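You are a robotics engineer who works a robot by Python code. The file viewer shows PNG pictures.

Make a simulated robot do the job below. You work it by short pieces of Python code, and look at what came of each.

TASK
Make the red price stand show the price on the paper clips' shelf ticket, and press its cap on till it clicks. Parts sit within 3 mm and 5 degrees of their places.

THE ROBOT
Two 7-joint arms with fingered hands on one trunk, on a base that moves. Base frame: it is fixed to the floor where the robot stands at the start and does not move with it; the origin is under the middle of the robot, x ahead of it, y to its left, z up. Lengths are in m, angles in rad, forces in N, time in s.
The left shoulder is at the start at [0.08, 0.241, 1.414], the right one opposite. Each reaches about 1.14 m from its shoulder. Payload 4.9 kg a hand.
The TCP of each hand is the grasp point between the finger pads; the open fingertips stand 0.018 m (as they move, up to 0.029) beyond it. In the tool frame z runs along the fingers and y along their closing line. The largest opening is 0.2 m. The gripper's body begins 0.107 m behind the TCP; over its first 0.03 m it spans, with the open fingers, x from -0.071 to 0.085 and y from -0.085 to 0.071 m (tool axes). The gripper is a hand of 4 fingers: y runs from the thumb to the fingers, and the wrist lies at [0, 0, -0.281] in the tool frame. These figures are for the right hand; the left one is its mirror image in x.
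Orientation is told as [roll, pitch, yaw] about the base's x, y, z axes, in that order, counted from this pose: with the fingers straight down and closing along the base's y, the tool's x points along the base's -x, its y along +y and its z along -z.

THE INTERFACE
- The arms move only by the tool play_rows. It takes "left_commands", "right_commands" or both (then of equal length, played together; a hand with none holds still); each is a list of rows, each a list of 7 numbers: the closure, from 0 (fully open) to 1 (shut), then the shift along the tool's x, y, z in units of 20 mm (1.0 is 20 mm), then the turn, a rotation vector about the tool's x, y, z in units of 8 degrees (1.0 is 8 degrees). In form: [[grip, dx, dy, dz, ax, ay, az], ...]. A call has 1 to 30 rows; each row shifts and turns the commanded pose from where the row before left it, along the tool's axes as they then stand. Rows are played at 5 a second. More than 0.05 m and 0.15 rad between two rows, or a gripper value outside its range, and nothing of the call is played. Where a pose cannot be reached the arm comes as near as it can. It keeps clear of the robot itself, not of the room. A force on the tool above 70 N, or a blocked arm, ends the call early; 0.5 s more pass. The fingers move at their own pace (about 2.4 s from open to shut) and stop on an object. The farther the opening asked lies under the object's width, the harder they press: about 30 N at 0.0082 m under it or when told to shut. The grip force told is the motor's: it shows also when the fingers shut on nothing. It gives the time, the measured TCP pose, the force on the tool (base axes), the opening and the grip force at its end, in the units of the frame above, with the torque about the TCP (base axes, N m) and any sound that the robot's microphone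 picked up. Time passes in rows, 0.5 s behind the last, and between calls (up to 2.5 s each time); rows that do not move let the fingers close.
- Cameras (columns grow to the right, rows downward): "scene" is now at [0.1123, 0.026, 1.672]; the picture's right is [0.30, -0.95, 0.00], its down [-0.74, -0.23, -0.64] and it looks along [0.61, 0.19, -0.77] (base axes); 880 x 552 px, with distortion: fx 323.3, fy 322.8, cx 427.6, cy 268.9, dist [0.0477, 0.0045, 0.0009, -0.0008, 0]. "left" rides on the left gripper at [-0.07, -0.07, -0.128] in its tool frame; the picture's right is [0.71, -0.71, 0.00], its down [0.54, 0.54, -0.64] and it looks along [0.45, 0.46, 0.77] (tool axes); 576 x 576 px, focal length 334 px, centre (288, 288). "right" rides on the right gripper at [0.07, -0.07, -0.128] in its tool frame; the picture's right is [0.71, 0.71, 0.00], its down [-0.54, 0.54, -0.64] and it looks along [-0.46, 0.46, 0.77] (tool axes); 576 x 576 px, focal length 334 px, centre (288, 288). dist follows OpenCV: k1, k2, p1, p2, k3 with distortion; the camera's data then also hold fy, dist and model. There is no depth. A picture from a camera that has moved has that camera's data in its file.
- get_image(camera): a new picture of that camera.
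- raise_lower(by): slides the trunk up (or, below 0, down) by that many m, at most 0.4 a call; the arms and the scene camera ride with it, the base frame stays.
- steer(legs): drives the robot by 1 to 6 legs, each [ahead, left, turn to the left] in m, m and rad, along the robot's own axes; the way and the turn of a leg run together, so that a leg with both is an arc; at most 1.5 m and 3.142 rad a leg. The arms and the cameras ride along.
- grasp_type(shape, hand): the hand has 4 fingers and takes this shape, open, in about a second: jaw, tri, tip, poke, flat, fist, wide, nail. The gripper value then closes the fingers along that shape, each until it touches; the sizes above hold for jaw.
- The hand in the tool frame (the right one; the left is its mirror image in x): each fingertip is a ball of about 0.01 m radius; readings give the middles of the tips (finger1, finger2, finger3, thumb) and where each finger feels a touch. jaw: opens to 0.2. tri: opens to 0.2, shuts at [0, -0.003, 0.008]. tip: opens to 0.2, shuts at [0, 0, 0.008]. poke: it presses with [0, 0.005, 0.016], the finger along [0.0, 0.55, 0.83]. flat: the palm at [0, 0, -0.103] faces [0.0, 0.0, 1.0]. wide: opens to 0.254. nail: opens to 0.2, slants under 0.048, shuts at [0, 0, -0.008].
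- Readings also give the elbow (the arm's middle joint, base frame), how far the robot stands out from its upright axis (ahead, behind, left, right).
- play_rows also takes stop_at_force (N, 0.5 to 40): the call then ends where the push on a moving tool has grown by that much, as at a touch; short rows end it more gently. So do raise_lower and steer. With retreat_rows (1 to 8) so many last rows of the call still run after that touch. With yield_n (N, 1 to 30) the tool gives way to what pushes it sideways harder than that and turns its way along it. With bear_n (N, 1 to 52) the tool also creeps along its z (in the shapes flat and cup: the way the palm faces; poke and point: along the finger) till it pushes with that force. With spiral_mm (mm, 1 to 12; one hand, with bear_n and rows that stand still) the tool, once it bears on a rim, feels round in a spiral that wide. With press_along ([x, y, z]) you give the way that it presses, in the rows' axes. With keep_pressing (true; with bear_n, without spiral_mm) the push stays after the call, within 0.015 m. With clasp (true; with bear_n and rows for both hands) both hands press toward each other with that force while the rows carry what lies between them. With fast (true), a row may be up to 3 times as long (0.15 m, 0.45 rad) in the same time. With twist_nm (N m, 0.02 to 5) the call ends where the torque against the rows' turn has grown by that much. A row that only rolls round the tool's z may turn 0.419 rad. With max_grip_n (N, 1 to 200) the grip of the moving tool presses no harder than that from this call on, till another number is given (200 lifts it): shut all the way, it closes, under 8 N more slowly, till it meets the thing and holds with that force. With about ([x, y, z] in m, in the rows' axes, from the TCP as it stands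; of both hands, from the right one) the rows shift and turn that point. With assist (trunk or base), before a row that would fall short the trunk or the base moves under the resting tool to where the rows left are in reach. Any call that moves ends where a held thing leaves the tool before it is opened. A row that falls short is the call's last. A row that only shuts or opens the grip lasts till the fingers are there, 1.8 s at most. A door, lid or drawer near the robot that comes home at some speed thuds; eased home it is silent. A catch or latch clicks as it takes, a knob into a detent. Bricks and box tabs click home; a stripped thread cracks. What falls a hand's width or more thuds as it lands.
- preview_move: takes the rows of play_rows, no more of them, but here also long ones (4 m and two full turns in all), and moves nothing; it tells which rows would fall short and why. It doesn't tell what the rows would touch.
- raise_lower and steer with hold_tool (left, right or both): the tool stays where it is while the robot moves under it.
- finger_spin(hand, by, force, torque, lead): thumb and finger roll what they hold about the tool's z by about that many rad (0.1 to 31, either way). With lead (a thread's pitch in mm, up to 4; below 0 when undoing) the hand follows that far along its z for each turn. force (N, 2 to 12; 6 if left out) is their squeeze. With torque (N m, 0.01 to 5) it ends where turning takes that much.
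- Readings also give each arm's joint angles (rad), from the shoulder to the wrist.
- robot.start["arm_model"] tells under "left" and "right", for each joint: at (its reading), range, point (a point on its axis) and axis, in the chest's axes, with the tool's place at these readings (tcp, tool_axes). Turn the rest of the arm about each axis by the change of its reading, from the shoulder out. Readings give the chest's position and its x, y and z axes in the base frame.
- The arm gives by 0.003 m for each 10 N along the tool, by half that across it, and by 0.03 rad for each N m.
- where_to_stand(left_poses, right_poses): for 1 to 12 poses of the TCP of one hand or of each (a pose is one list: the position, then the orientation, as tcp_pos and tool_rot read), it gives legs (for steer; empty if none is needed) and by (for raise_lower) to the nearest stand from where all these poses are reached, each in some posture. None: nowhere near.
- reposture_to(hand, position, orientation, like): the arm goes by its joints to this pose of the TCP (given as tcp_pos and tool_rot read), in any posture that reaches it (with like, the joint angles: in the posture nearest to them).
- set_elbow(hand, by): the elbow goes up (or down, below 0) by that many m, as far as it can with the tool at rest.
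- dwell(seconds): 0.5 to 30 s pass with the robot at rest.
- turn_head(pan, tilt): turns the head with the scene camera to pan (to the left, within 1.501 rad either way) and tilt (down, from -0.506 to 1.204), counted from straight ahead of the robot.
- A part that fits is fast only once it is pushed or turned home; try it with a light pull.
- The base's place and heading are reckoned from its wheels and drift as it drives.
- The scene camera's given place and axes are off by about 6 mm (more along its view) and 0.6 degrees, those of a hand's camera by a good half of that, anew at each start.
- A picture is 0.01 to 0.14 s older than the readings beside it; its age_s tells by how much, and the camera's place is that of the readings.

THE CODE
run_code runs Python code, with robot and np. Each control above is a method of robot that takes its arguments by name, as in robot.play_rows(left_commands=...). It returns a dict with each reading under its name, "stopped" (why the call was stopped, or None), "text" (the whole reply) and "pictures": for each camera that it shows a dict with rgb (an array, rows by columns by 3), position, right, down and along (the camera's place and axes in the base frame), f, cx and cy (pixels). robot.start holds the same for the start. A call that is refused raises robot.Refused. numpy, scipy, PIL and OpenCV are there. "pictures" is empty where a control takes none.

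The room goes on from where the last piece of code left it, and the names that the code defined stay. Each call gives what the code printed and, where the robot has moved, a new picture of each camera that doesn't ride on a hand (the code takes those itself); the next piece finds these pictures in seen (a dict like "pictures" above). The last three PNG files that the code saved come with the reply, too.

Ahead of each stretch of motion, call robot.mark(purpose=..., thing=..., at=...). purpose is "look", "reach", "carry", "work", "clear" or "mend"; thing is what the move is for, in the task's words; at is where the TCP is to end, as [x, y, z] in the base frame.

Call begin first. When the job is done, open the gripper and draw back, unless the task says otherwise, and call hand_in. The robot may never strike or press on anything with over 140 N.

Request:
begin()

```text
The code runs in /workdir/runs/start0.
time: 0.0
left_tcp_pos: [0.4352, 0.3949, 0.9864]
left_tool_rot: [-0.001, 0.003, 0.003]
left_contact_force: [-0.2, -0.4, 1.1]
left_moment: [0.0, 0.0, 0.01]
left_grip_width: 0.2
left_gripper_force: 0.1
left_shape: jaw
left_fingertips: [[-0.1097, -0.0001, 0.0073], [0.0, 0.1101, 0.0083], [0.11, -0.0003, 0.0082], [-0.0003, -0.1097, 0.0079]]
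left_joint angles: [1.611, 1.126, -1.77, 2.346, -2.026, 1.745, -0.829]
left_elbow: [0.1045, 0.6412, 1.2156]
right_tcp_pos: [0.4053, -0.0433, 1.1452]
right_tool_rot: [-0.002, 0.002, 0.001]
right_contact_force: [0.6, 0.2, -0.7]
right_moment: [-0.02, -0.01, 0.0]
right_grip_width: 0.1997
right_gripper_force: 0.1
right_shape: jaw
right_fingertips: [[0.1089, 0.0004, 0.0077], [-0.0002, 0.109, 0.0078], [-0.1089, 0.0007, 0.0085], [-0.0003, -0.1094, 0.0078]]
right_joint angles: [0.581, 1.555, -1.524, 2.436, 1.593, -1.614, 0.284]
right_elbow: [0.475, -0.4521, 1.4064]
trunk travel left (down, up): [-0.432, 0.408]
robot x, y, heading: [-0.001, 0.0012, 0.004]
stands out: [0.556, 0.3, 0.737, 0.521]
chest position: [0.0043, 0.0008, 1.4141]
chest axes: [[1.0, 0.0, -0.0033], [0.0, 1.0, -0.0013], [0.0033, 0.0013, 1.0]]
head pan, tilt: [0.302, 0.878]
at 0 s; pictures: scene
```

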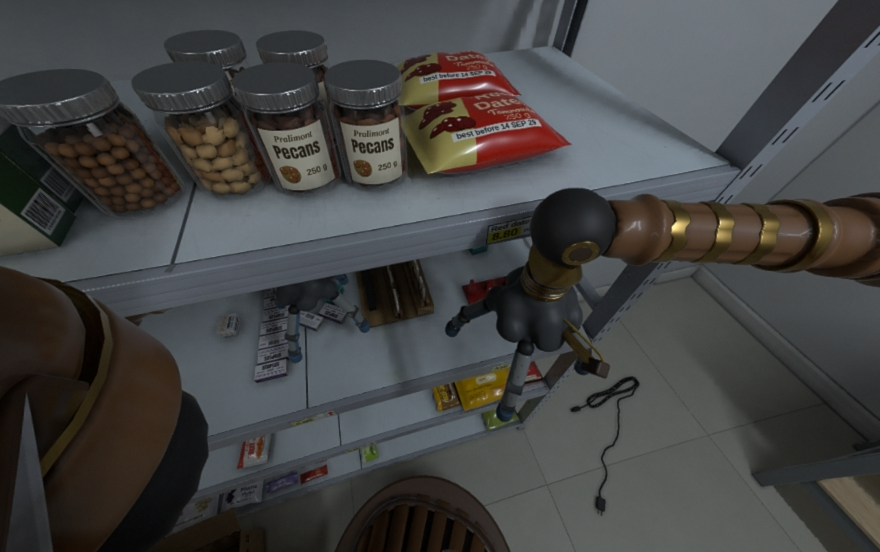

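```python
from PIL import Image
import json
print(robot.start.keys())
for k,v in robot.start.items():
    if k not in('pictures','text'): print(k, v)
def save(p,name,scale=1):
    im=Image.fromarray(p['rgb'])
    if scale!=1: im=im.resize((int(im.width*scale),int(im.height*scale)),Image.LANCZOS)
    im.save(name)
P={}
for c in ['scene','left','right']:
    r=robot.get_image(camera=c)
    p=r['pictures'][c]; P[c]=p
    print(c,{k:v for k,v in p.items() if k!='rgb'})
save(P['scene'],'s.png',2);save(P['left'],'l.png',1.5);save(P['right'],'r.png',1.5)
```

```text
dict_keys(['stopped', 'text', 'time', 'left_tcp_pos', 'left_tool_rot', 'left_contact_force', 'left_moment', 'left_grip_width', 'left_gripper_force', 'left_shape', 'left_fingertips', 'left_joint angles', 'left_elbow', 'right_tcp_pos', 'right_tool_rot', 'right_contact_force', 'right_moment', 'right_grip_width', 'right_gripper_force', 'right_shape', 'right_fingertips', 'right_joint angles', 'right_elbow', 'trunk travel left (down, up)', 'robot x, y, heading', 'stands out', 'chest position', 'chest axes', 'head pan, tilt', 'pictures', 'arm_model'])
stopped None
time 0.0
left_tcp_pos [0.4352, 0.3949, 0.9864]
left_tool_rot [-0.001, 0.003, 0.003]
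left_contact_force [-0.2, -0.4, 1.1]
left_moment [0.0, 0.0, 0.01]
left_grip_width 0.2
left_gripper_force 0.1
left_shape jaw
left_fingertips [[-0.1097, -0.0001, 0.0073], [0.0, 0.1101, 0.0083], [0.11, -0.0003, 0.0082], [-0.0003, -0.1097, 0.0079]]
left_joint angles [1.611, 1.126, -1.77, 2.346, -2.026, 1.745, -0.829]
left_elbow [0.1045, 0.6412, 1.2156]
right_tcp_pos [0.4053, -0.0433, 1.1452]
right_tool_rot [-0.002, 0.002, 0.001]
right_contact_force [0.6, 0.2, -0.7]
right_moment [-0.02, -0.01, 0.0]
right_grip_width 0.1997
right_gripper_force 0.1
right_shape jaw
right_fingertips [[0.1089, 0.0004, 0.0077], [-0.0002, 0.109, 0.0078], [-0.1089, 0.0007, 0.0085], [-0.0003, -0.1094, 0.0078]]
right_joint angles [0.581, 1.555, -1.524, 2.436, 1.593, -1.614, 0.284]
right_elbow [0.475, -0.4521, 1.4064]
trunk travel left (down, up) [-0.432, 0.408]
robot x, y, heading [-0.001, 0.0012, 0.004]
stands out [0.556, 0.3, 0.737, 0.521]
chest position [0.0043, 0.0008, 1.4141]
chest axes [[1.0, 0.0, -0.0033], [0.0, 1.0, -0.0013], [0.0033, 0.0013, 1.0]]
head pan, tilt [0.302, 0.878]
arm_model {'left': {'at': [1.61076, 1.12521, -1.77011, 2.3466, -2.02703, 1.74481, -0.82938], 'range': [[-1.8675, 1.8675], [-1.15192, 2.16421], [-2.56563, 2.56563], [0.03491, 2.56563], [-2.86234, 2.86234], [-2.00713, 2.00713], [-3.00197, 3.00197]], 'point': [[0.075, 0.239, 0.111], [0.0753, 0.2391, 0.0007], [0.0707, 0.3601, -0.057], [0.1006, 0.6407, -0.1988], [0.224, 0.5782, -0.1934], [0.4279, 0.3917, -0.1441], [0.4282, 0.3918, -0.2141]], 'axis': [[-0.0033, -0.0013, 1.0], [0.9992, 0.0399, 0.0033], [0.0346, -0.9022, 0.43], [-0.1781, -0.4289, -0.8856], [-0.7263, 0.6646, -0.1758], [0.6745, 0.7383, 0.0043], [-0.0049, -0.0014, 1.0]], 'slides': [False, False, False, False, False, False, False], 'tcp': [0.4292, 0.392, -0.4248], 'tool_axes':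 [[-1.0, -0.0011, -0.0049], [-0.0011, 1.0, 0.0013], [0.0049, 0.0014, -1.0]]}, 'right': {'at': [0.58067, 1.55439, -1.52367, 2.43596, 1.59366, -1.61408, 0.28449], 'range': [[-1.8675, 1.8675], [-1.15192, 2.16421], [-2.56563, 2.56563], [0.03491, 2.56563], [-2.86234, 2.86234], [-2.00713, 2.00713], [-3.00197, 3.00197]], 'point': [[0.075, -0.2429, 0.1104], [0.0753, -0.2428, 0.0001], [0.1875, -0.3164, -0.0018], [0.4719, -0.4535, -0.0043], [0.4746, -0.3153, 0.0026], [0.3957, -0.0461, 0.0148], [0.3961, -0.046, -0.0552]], 'axis': [[0.0033, 0.0013, -1.0], [-0.5486, -0.8361, -0.0029], [0.836, -0.5485, -0.0143], [-0.0154, -0.0496, 0.9986], [-0.2808, 0.9588, 0.0433], [0.9597, 0.2808, 0.0058], [0.0056, 0.0017, -1.0]], 'slides': [False, False, False, False, False, False, False], 'tcp': [0.3973, -0.0457, -0.2659], 'tool_axes': [[-1.0, -0.0002, -0.0056], [-0.0002, 1.0, 0.0017], [0.0056, 0.0017, -1.0]]}}
scene {'position': array([0.1123, 0.026 , 1.672 ]), 'right': array([ 2.968e-01, -9.549e-01,  3.000e-04]), 'down': array([-0.7373, -0.2294, -0.6354]), 'along': array([ 0.6068,  0.1884, -0.7722]), 'f': 323.3, 'cx': 427.6, 'cy': 268.9, 'fy': 322.8, 'dist': array([ 0.0477,  0.0045,  0.0009, -0.0008,  0.    ]), 'model': 'radial', 'age_s': 0.023}
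left {'position': array([0.5075, 0.3239, 1.1122]), 'right': array([-0.7055, -0.7087,  0.0022]), 'down': array([-0.5417,  0.5413,  0.6431]), 'along': array([-0.4569,  0.4526, -0.7658]), 'f': 334.5, 'cx': 288.0, 'cy': 288.0, 'age_s': 0.032}
right {'position': array([ 0.3356, -0.1139,  1.2762]), 'right': array([-0.7087,  0.7056,  0.0009]), 'down': array([0.5414, 0.543 , 0.6419]), 'along': array([ 0.4523,  0.4553, -0.7668]), 'f': 334.5, 'cx': 288.0, 'cy': 288.0, 'age_s': 0.05}
at 0 s; pictures: s.png, l.png, r.png
```

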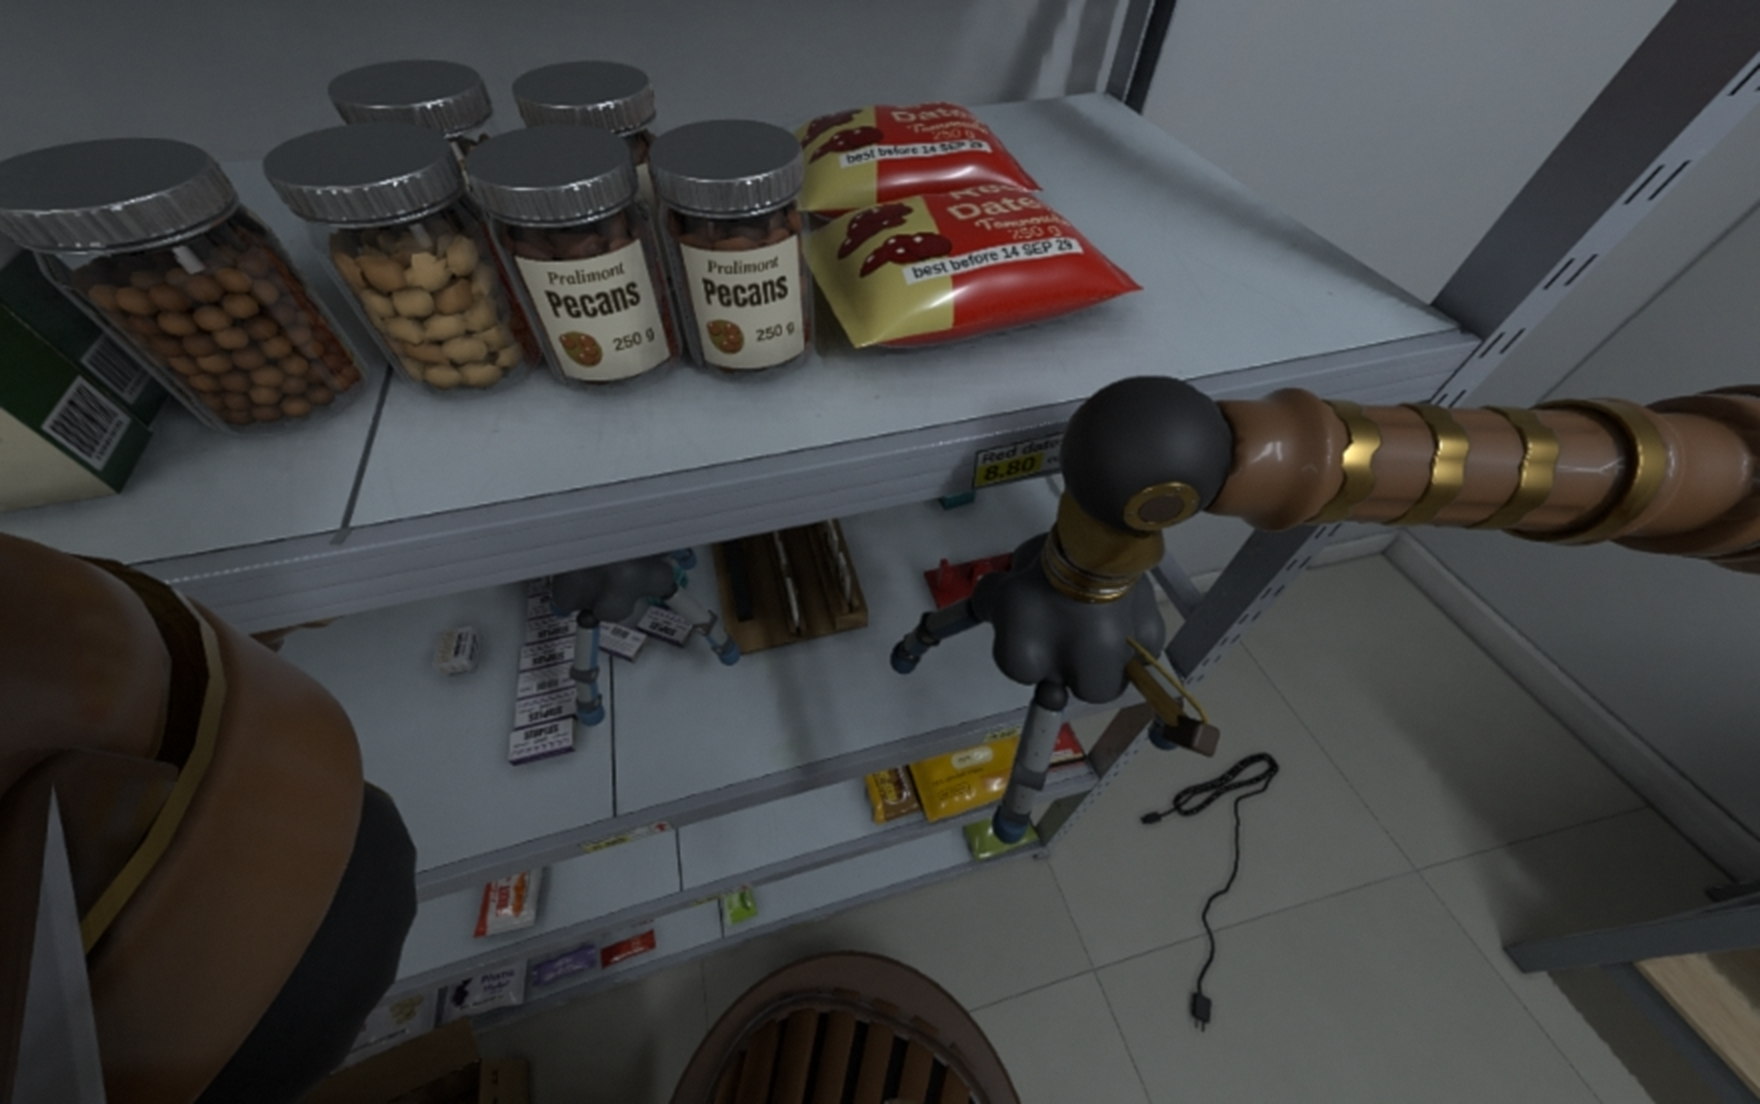

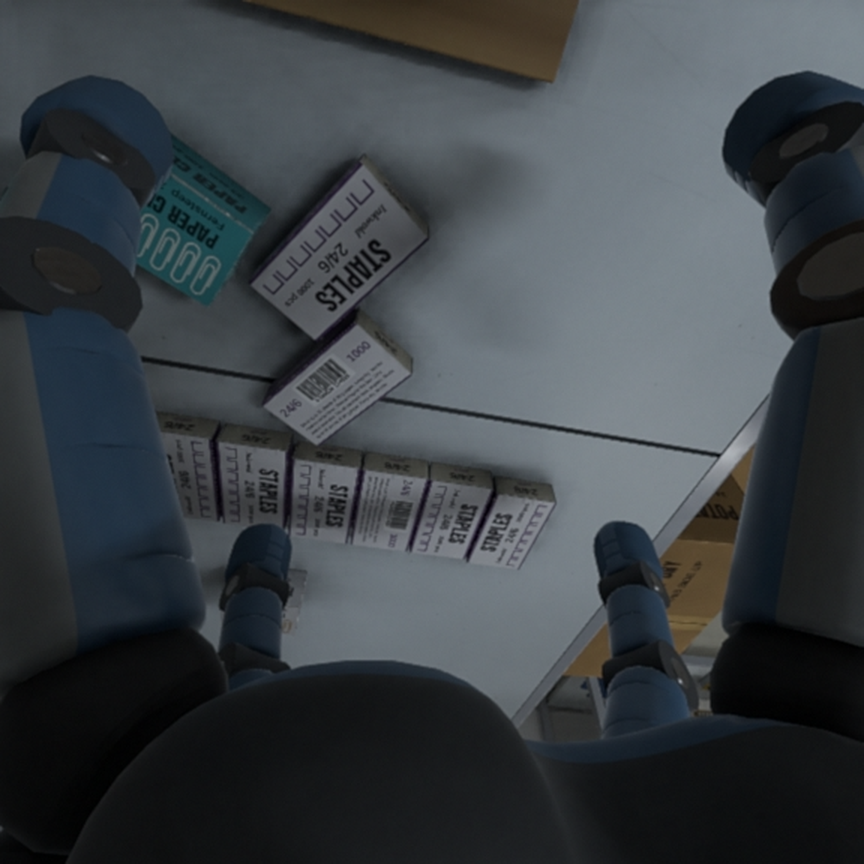

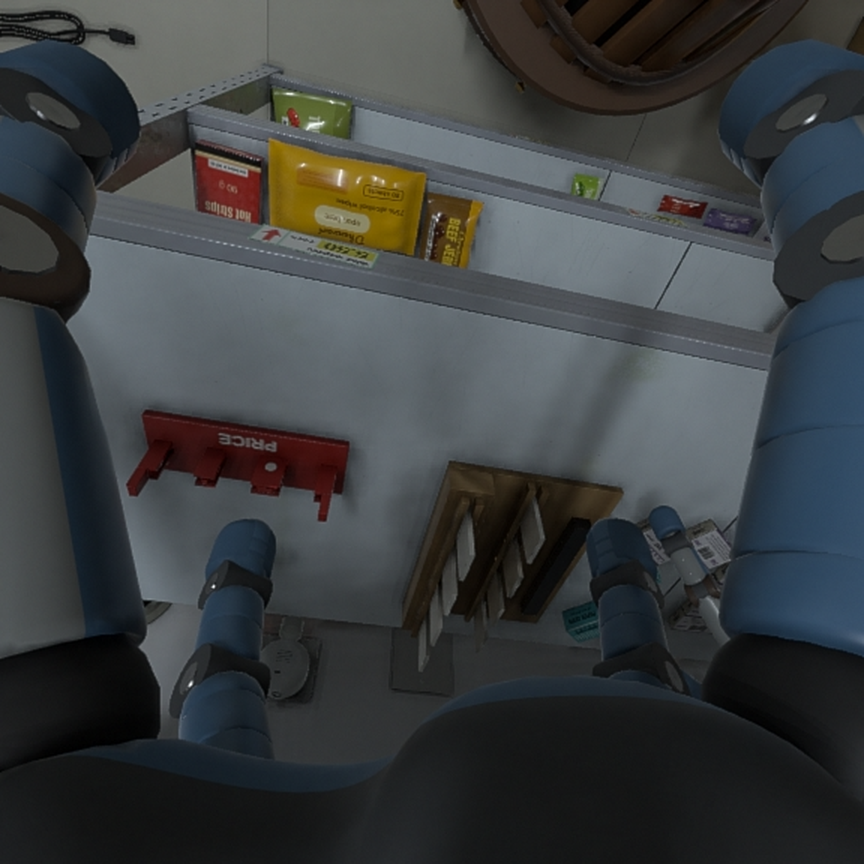

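```python
import cv2
def crop(p,box,scale,name,rot=0,gain=1.0):
    a=np.clip(p['rgb'].astype(float)*gain,0,255).astype(np.uint8)
    im=Image.fromarray(a).crop(box)
    im=im.resize((int(im.width*scale),int(im.height*scale)),Image.BICUBIC)
    if rot: im=im.rotate(rot,expand=True)
    im.save(name)
crop(P['right'],(70,250,250,360),6,'a.png',180,1.8)
crop(P['right'],(250,290,430,460),6,'b.png',180,1.8)
crop(P['right'],(150,130,290,200),8,'c.png',180,1.5)
def ray(p,u,v):
    x=(u-p['cx'])/p['f']; y=(v-p['cy'])/p.get('fy',p['f'])
    if 'dist' in p:
        K=np.array([[p['f'],0,p['cx']],[0,p['fy'],p['cy']],[0,0,1]])
        x,y=cv2.undistortPoints(np.array([[[u,v]]],float),K,np.array(p['dist']))[0,0]
    d=np.array(p['right'])*x+np.array(p['down'])*y+np.array(p['along'])
    return np.array(p['position']),d/np.linalg.norm(d)
def onz(p,u,v,z):
    o,d=ray(p,u,v); return o+d*(z-o[2])/d[2]
def tri(*obs):
    A=np.zeros((3,3));b=np.zeros(3);R=[]
    for p,u,v in obs:
        o,d=ray(p,u,v);M=np.eye(3)-np.outer(d,d);A+=M;b+=M@o;R.append((o,d))
    X=np.linalg.solve(A,b)
    return X,[float(np.linalg.norm(np.cross(X-o,d))) for o,d in R]
def proj(p,X):
    X=np.asarray(X,float)-p['position']
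    x,y,z=X@p['right'],X@p['down'],X@p['along']
    x/=z;y/=z
    if 'dist' in p:
        k1,k2,p1,p2,k3=p['dist'];r2=x*x+y*y
        f=1+k1*r2+k2*r2*r2+k3*r2**3
        x,y=x*f+2*p1*x*y+p2*(r2+2*x*x),y*f+p1*(r2+2*y*y)+2*p2*x*y
    return np.array([p['cx']+p['f']*x,p['cy']+p.get('fy',p['f'])*y])
print(tri((P['scene'],867/2,624/2),(P['right'],450/1.5,463/1.5)))
print(tri((P['scene'],735/2,654/2),(P['right'],622/1.5,489/1.5),(P['left'],553/1.5,80/1.5)))
print(tri((P['scene'],615/2,817/2),(P['left'],718/1.5,455/1.5)))
```

```text
(array([0.57467403, 0.15249462, 0.89974719]), [0.000630986611295375, 0.0006309866112952673])
(array([0.46857096, 0.30542487, 0.90852257]), [0.004898730661269962, 0.0032168539045615754, 0.003167541631366882])
(array([0.24989437, 0.34821767, 0.89966746]), [0.0032497719164872848, 0.0032497719164873424])
at 0 s; pictures: a.png, b.png, c.png
```

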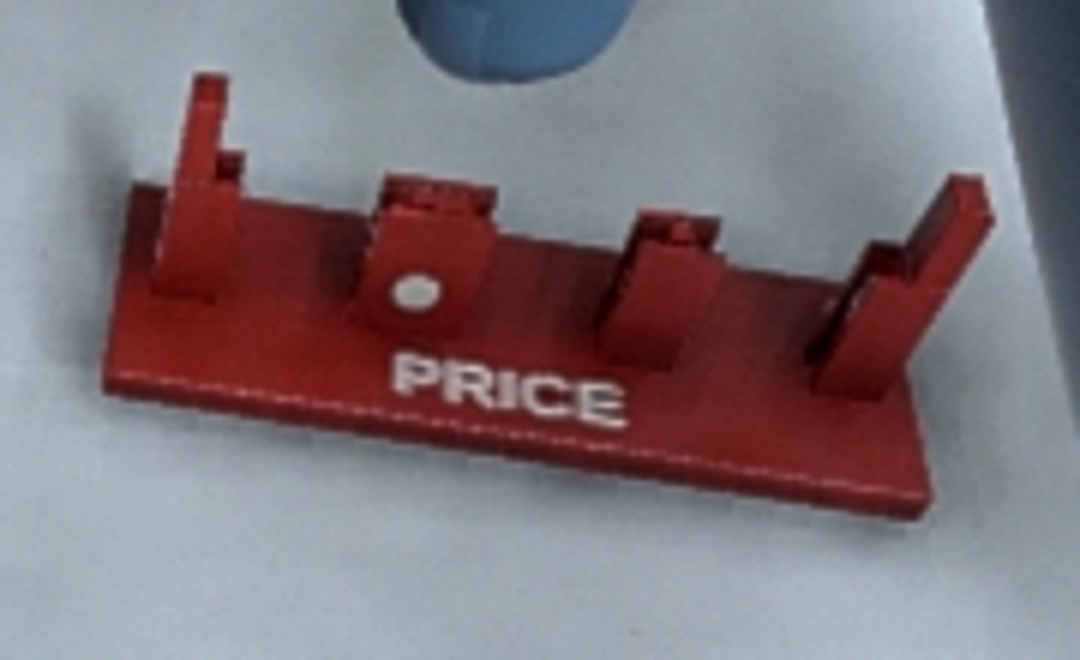

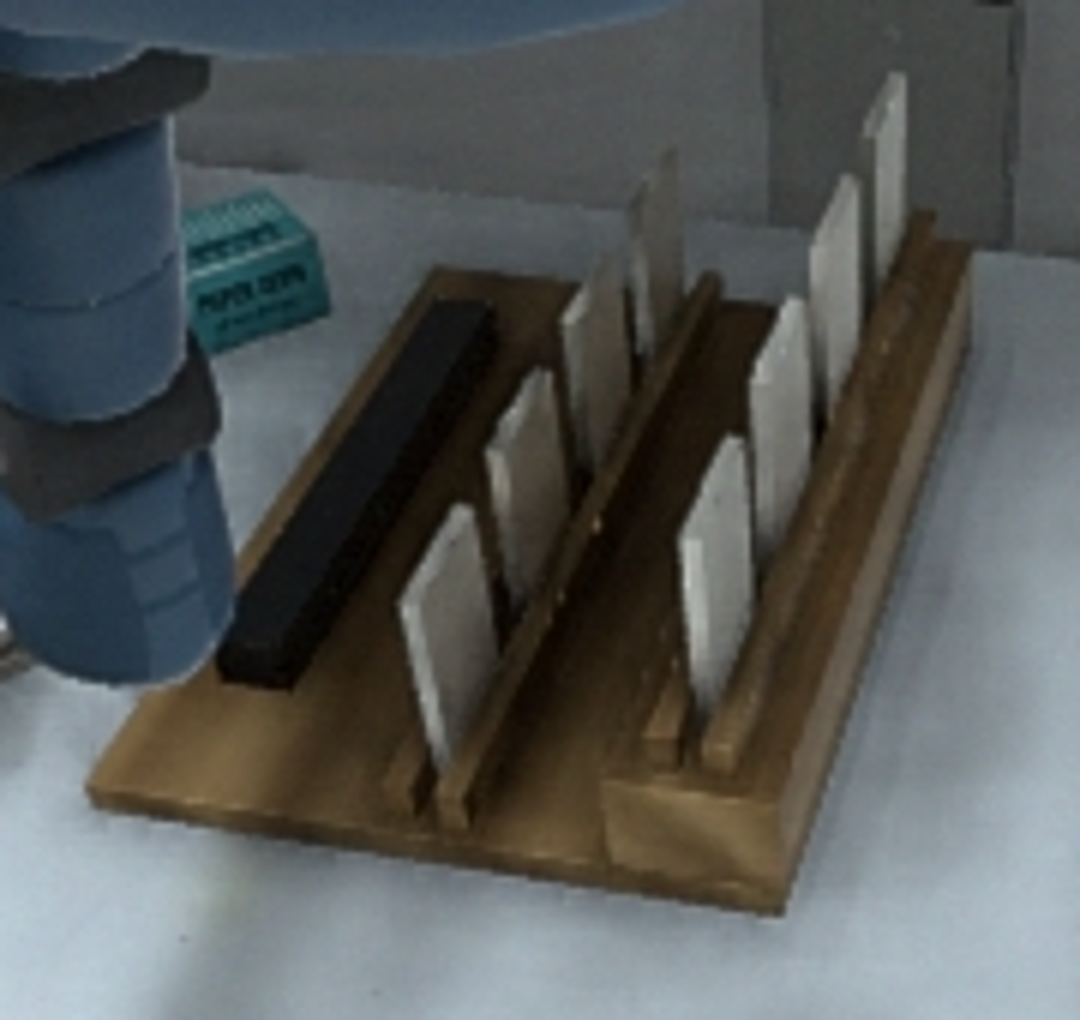

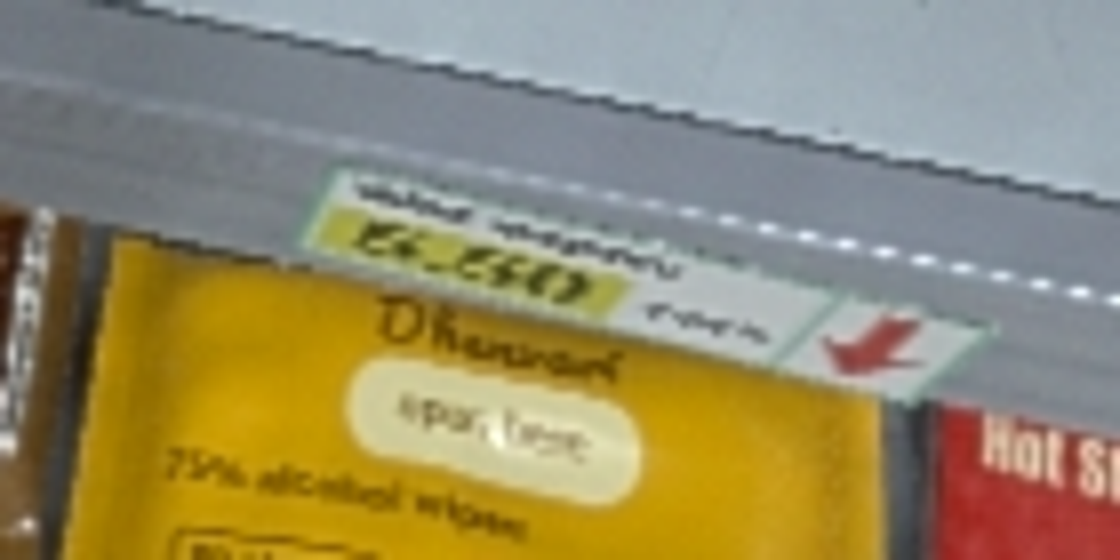

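```python
np.set_printoptions(precision=4,suppress=True)
S=P['scene'];Rr=P['right'];L=P['left']
z=0.9
print('front edge scene',[onz(S,u/2,v/2,z) for u,v in [(420,872),(615,817),(900,740),(1000,712)]])
print('front edge right',[onz(Rr,u/1.5,v/1.5,z) for u,v in [(92,235),(430,308),(765,371)]])
print('back edge right',[onz(Rr,u/1.5,v/1.5,z) for u,v in [(150,600),(400,628),(580,645)]])
print('stand base', [onz(Rr,250-u/6,360-v/6,z+h) for u,v,h in [(103,392,0),(922,520,0),(108,372,.006),(930,495,.006),(133,183,.006)]])
print('rack', [onz(Rr,430-u/6,460-v/6,z+h) for u,v,h in [(92,808,0),(783,915,0),(437,267,.006),(970,340,0)]])
print('cap', [onz(Rr,430-u/6,460-v/6,z+h) for u,v,h in [(222,682,.006),(290,690,.006),(495,345,.006)]])
for h in [1.25,1.3,1.35,1.4]:
    print(h,[onz(S,u/2,v/2,h) for u,v in [(345,528),(1460,325),(1105,93)]])
crop(S,(270,390,360,440),12,'a.png',0,1.8)
crop(S,(440,190,560,270),10,'b.png',0,1.8)
crop(S,(330,230,560,350),6,'c.png',0,2)
```

```text
front edge scene [array([0.145 , 0.5176, 0.9   ]), array([0.2493, 0.3515, 0.9   ]), array([0.4288, 0.0666, 0.9   ]), array([ 0.5016, -0.0443,  0.9   ])]
front edge right [array([ 0.6013, -0.201 ,  0.9   ]), array([0.4662, 0.0155, 0.9   ]), array([0.2982, 0.2682, 0.9   ])]
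back edge right [array([1.0384, 0.0499, 0.9   ]), array([0.8524, 0.3398, 0.9   ]), array([0.6958, 0.5668, 0.9   ])]
stand base [array([0.6249, 0.0606, 0.9   ]), array([ 0.7303, -0.101 ,  0.9   ]), array([0.6263, 0.0611, 0.906 ]), array([ 0.7325, -0.0993,  0.906 ]), array([0.6841, 0.0993, 0.906 ])]
rack [array([0.4679, 0.3101, 0.9   ]), array([0.5726, 0.1498, 0.9   ]), array([0.6988, 0.4593, 0.906 ]), array([0.805 , 0.3006, 0.9   ])]
cap [array([0.519 , 0.3224, 0.906 ]), array([0.5306, 0.306 , 0.906 ]), array([0.6819, 0.4051, 0.906 ])]
1.25 [array([0.3286, 0.5364, 1.25  ]), array([ 0.9297, -0.4135,  1.25  ]), array([1.5922, 0.0052, 1.25  ])]
1.3 [array([0.303 , 0.4759, 1.3   ]), array([ 0.8328, -0.3614,  1.3   ]), array([1.4168, 0.0077, 1.3   ])]
1.35 [array([0.2773, 0.4154, 1.35  ]), array([ 0.736 , -0.3093,  1.35  ]), array([1.2415, 0.0101, 1.35  ])]
1.4 [array([0.2517, 0.355 , 1.4   ]), array([ 0.6391, -0.2573,  1.4   ]), array([1.0662, 0.0126, 1.4   ])]
at 0 s; pictures: a.png, b.png, c.png
```

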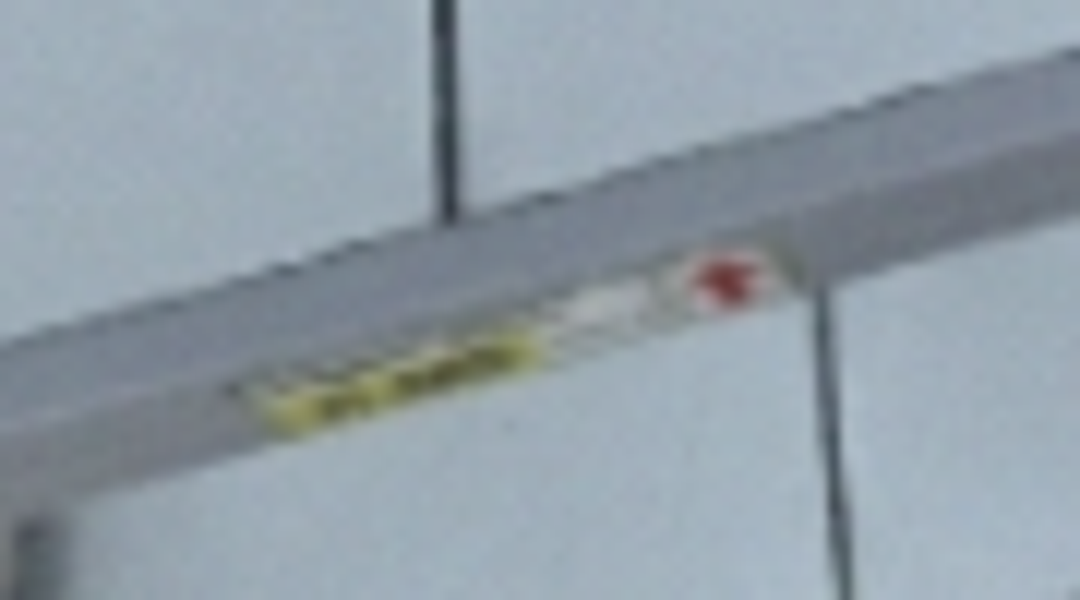

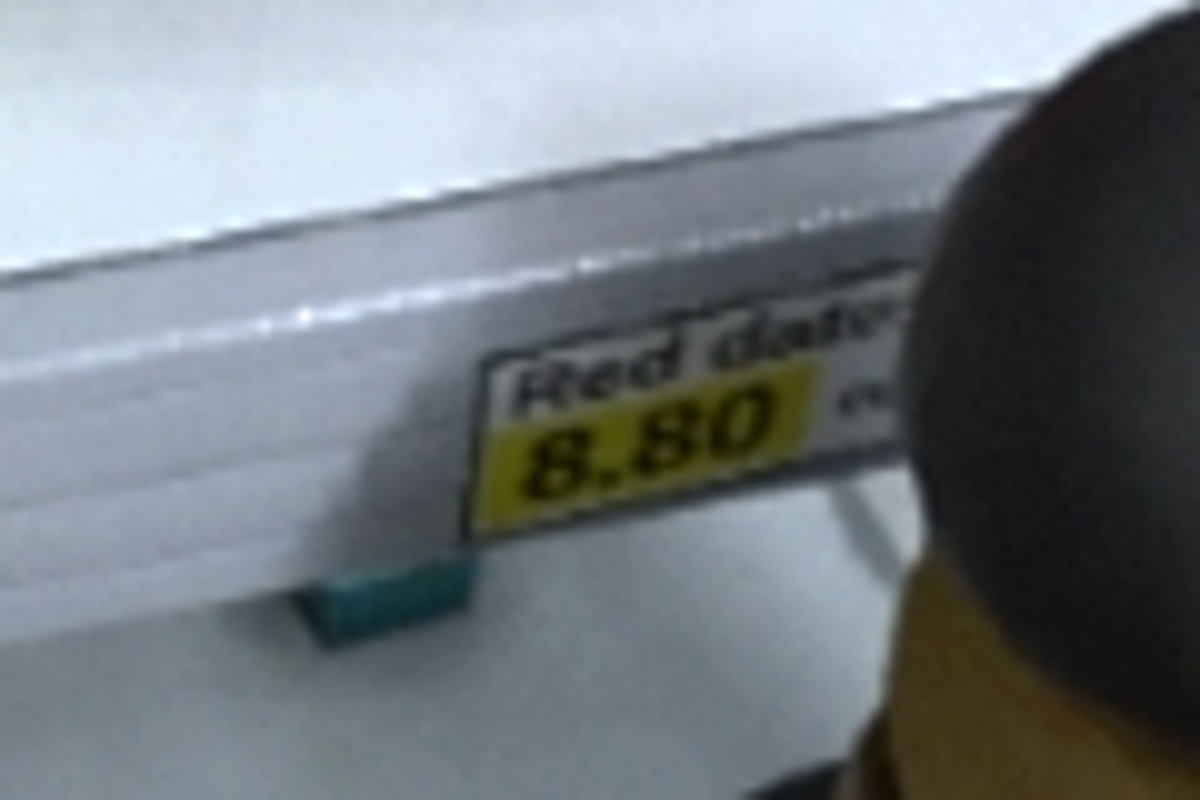

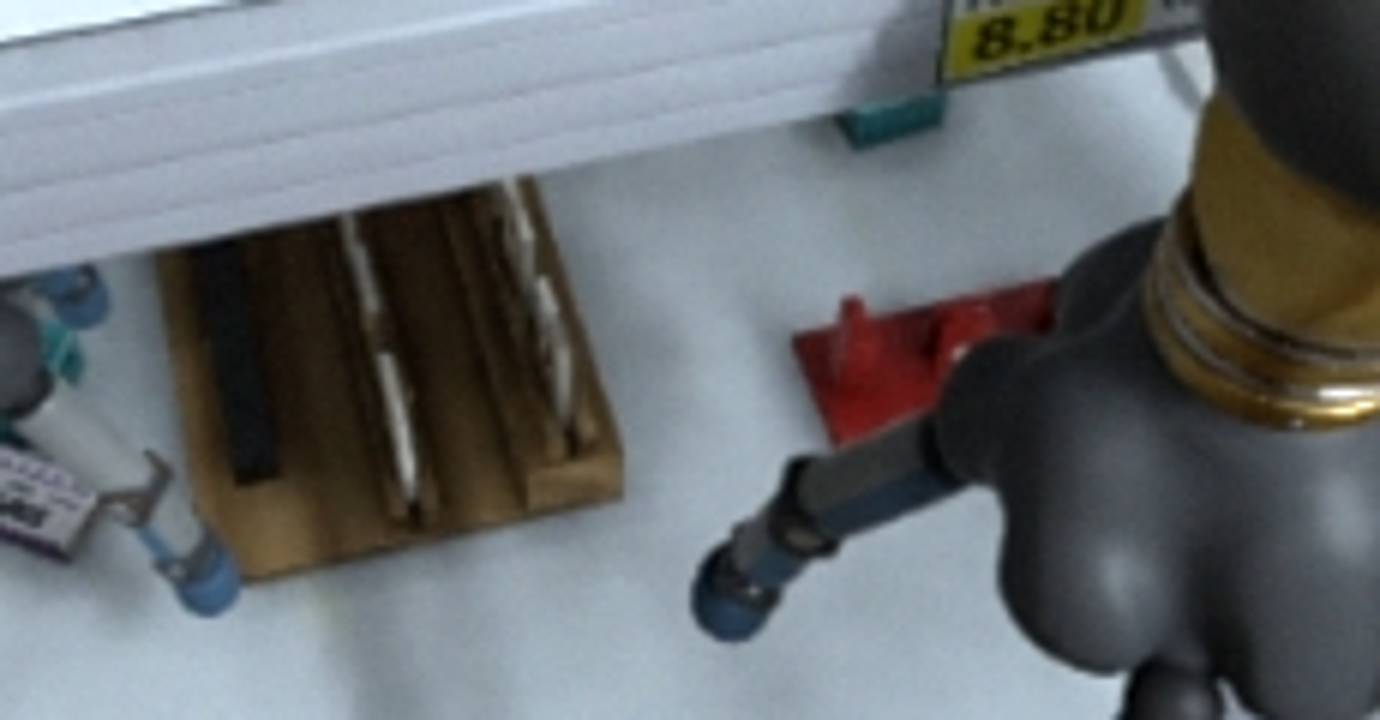

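```python
from scipy.spatial.transform import Rotation as Rot
TH=np.radians(32.9)
def Rz(t): return Rot.from_euler('z',t).as_matrix()
def toS(X): return Rz(-TH)@np.asarray(X,float)
def toB(X): return Rz(TH)@np.asarray(X,float)
for h in [0,0.15,0.25,0.35]:
    print(h,'box',[toS(onz(S,u/2,v/2,h)) for u,v in [(527,1060),(470,1022),(340,1075)]], [toS(onz(L,u/1.5,v/1.5,h)) for u,v in [(700,640),(560,675),(745,470)]])
for h in [0.2,0.3,0.4]:
    print('base front',h,onz(S,850/2,952/2,h),onz(S,680/2,1085/2,h),onz(S,1020/2,1095/2,h))
print('teal',toS(onz(S,478,254,0.9)))
print('post',[toS(onz(S,u/2,v/2,h)) for u,v,h in [(1460,325,1.4),(1432,303,1.4),(1480,340,1.4),(1040,855,0)]])
print('stand',[toS(onz(Rr,250-u/6,360-v/6,z+h)) for u,v,h in [(103,392,0),(922,520,0),(108,372,.006),(930,495,.006),(133,183,.006)]])
print('rack',[toS(onz(Rr,430-u/6,460-v/6,z+h)) for u,v,h in [(92,808,0),(783,915,0),(437,267,.006),(970,340,0)]])
print('posttop',tri((S,330+853/6,230+297/6),(Rr,250-210/6,360-80/6)))
print('card1 low near',[ (toS(x[0]),x[1]) for x in [tri((S,330+408/6,230+480/6),(Rr,430-402/6,460-603/6)),tri((S,330+386/6,230+355/6),(Rr,430-462/6,460-506/6)),tri((S,330+563/6,230+355/6),(Rr,430-688/6,460-540/6))]])
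crop(S,(60,400,560,552),3,'a.png',0,2.2)
crop(S,(480,0,880,450),3,'b.png',0,1.8)
```

```text
0 box [array([0.33  , 0.5647, 0.    ]), array([0.4246, 0.6768, 0.    ]), array([0.4152, 0.8978, 0.    ])] [array([-1.0203,  1.8396,  0.    ]), array([-0.5376,  2.2922,  0.    ]), array([-0.5784,  0.8552,  0.    ])]
0.15 box [array([0.3101, 0.5106, 0.15  ]), array([0.3962, 0.6126, 0.15  ]), array([0.3876, 0.8137, 0.15  ])] [array([-0.8015,  1.591 ,  0.15  ]), array([-0.3839,  1.9826,  0.15  ]), array([-0.4192,  0.7394,  0.15  ])]
0.25 box [array([0.2969, 0.4744, 0.25  ]), array([0.3773, 0.5698, 0.25  ]), array([0.3693, 0.7577, 0.25  ])] [array([-0.6556,  1.4253,  0.25  ]), array([-0.2814,  1.7762,  0.25  ]), array([-0.313 ,  0.6622,  0.25  ])]
0.35 box [array([0.2836, 0.4383, 0.35  ]), array([0.3584, 0.5269, 0.35  ]), array([0.3509, 0.7016, 0.35  ])] [array([-0.5097,  1.2596,  0.35  ]), array([-0.179 ,  1.5697,  0.35  ]), array([-0.2069,  0.5849,  0.35  ])]
base front 0.2 [0.2899 0.0907 0.2   ] [0.0309 0.3111 0.2   ] [ 0.1893 -0.2421  0.2   ]
base front 0.3 [0.2779 0.0863 0.3   ] [0.0365 0.2917 0.3   ] [ 0.1841 -0.2239  0.3   ]
base front 0.4 [0.2658 0.0819 0.4   ] [0.042  0.2724 0.4   ] [ 0.1788 -0.2057  0.4   ]
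teal [ 0.7363 -0.3832  0.9   ]
post [array([ 0.3969, -0.5632,  1.4   ]), array([ 0.4256, -0.5681,  1.4   ]), array([ 0.3784, -0.5605,  1.4   ]), array([ 0.3817, -0.5692,  0.    ])]
stand [array([ 0.5576, -0.2886,  0.9   ]), array([ 0.5583, -0.4815,  0.9   ]), array([ 0.559 , -0.2889,  0.906 ]), array([ 0.5611, -0.4812,  0.906 ]), array([ 0.6283, -0.2882,  0.906 ])]
rack [array([0.5613, 0.0062, 0.9   ]), array([ 0.5621, -0.1853,  0.9   ]), array([0.8362, 0.0061, 0.906 ]), array([ 0.8391, -0.1849,  0.9   ])]
posttop (array([0.6611, 0.0696, 0.9733]), [0.00046809513338362014, 0.0004680951333836667])
card1 low near [(array([ 0.5584, -0.0909,  0.9783]), [0.009319015216131637, 0.00931901521613152]), (array([ 0.6194, -0.0901,  0.9713]), [0.0006042813585764469, 0.0006042813585766304]), (array([ 0.5795, -0.1614,  0.9995]), [0.0005357478189534028, 0.0005357478189533089])]
at 0 s; pictures: a.png, b.png
```

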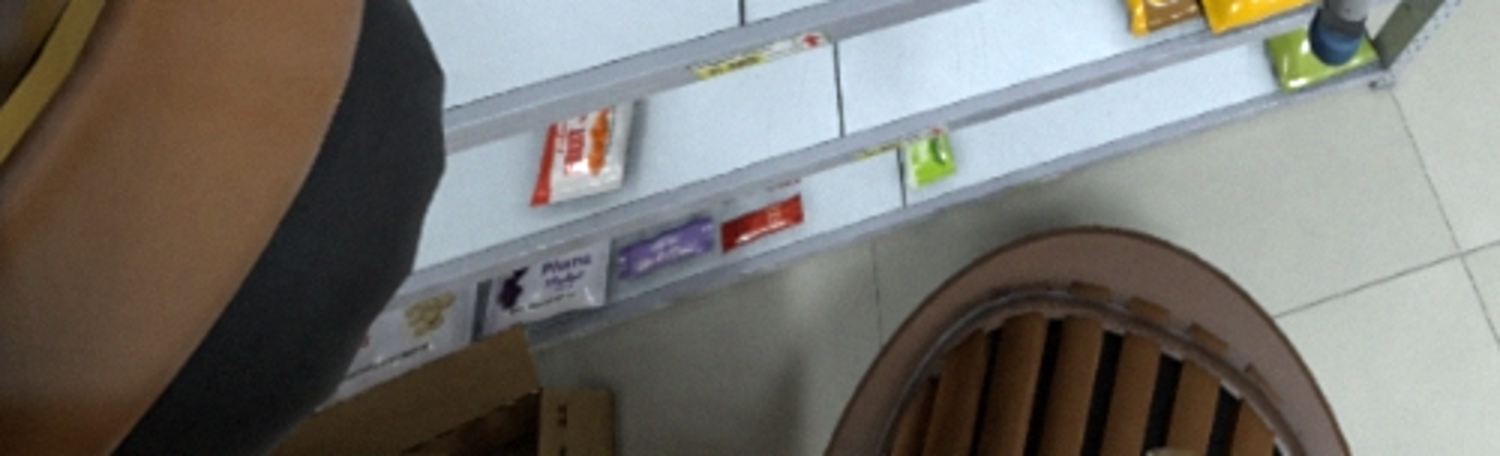

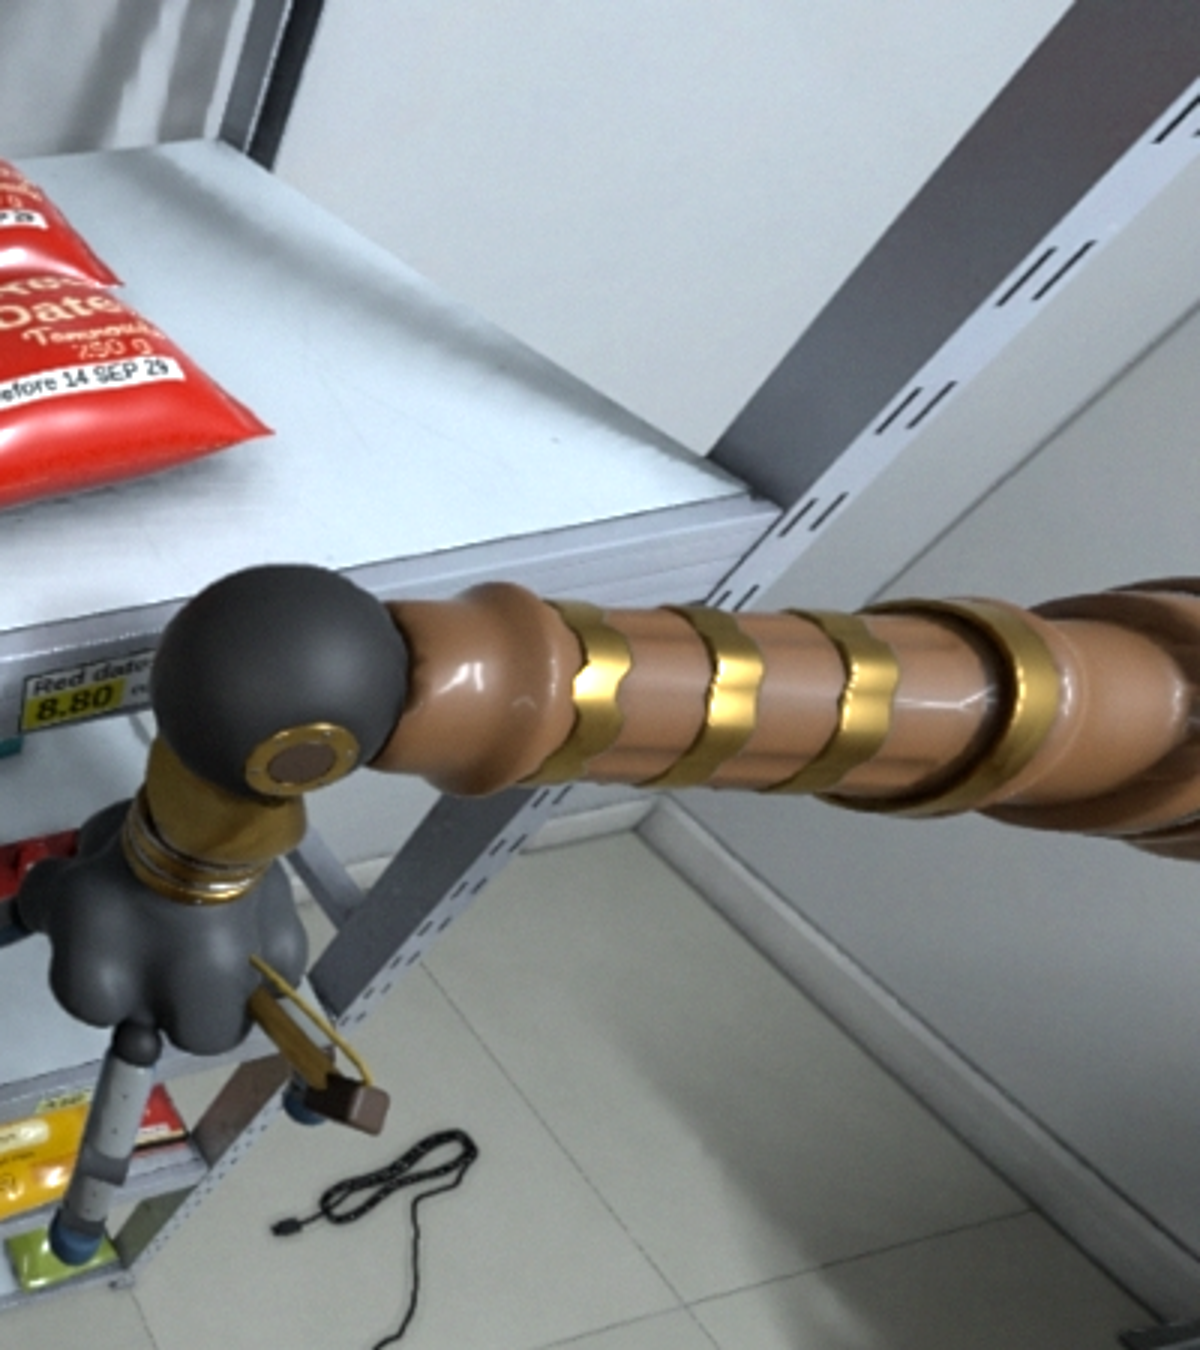

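```python
def ona(p,u,v,a):
    o,d=ray(p,u,v); o=toS(o); d=toS(d); return o+d*(a-o[0])/d[0]
print('lip lower edge',ona(S,486,246.5,0.376),ona(S,330+160/6,230+252/6,0.376),'top',ona(S,440+300/10,190+316/10,0.376))
robot.mark(purpose='look',thing="paper clips' shelf ticket",at=[0.4352,0.3949,0.9864])
r=robot.turn_head(pan=1.2,tilt=0.6)
S2=robot.get_image(camera='scene')['pictures']['scene']
crop(S2,(0,0,880,552),2,'a.png',0,1.5)
```

```text
lip lower edge [ 0.376  -0.1957  1.3551] [ 0.376  -0.0225  1.3582] top [ 0.376  -0.1672  1.4068]
at 2 s; pictures: scene, a.png
```

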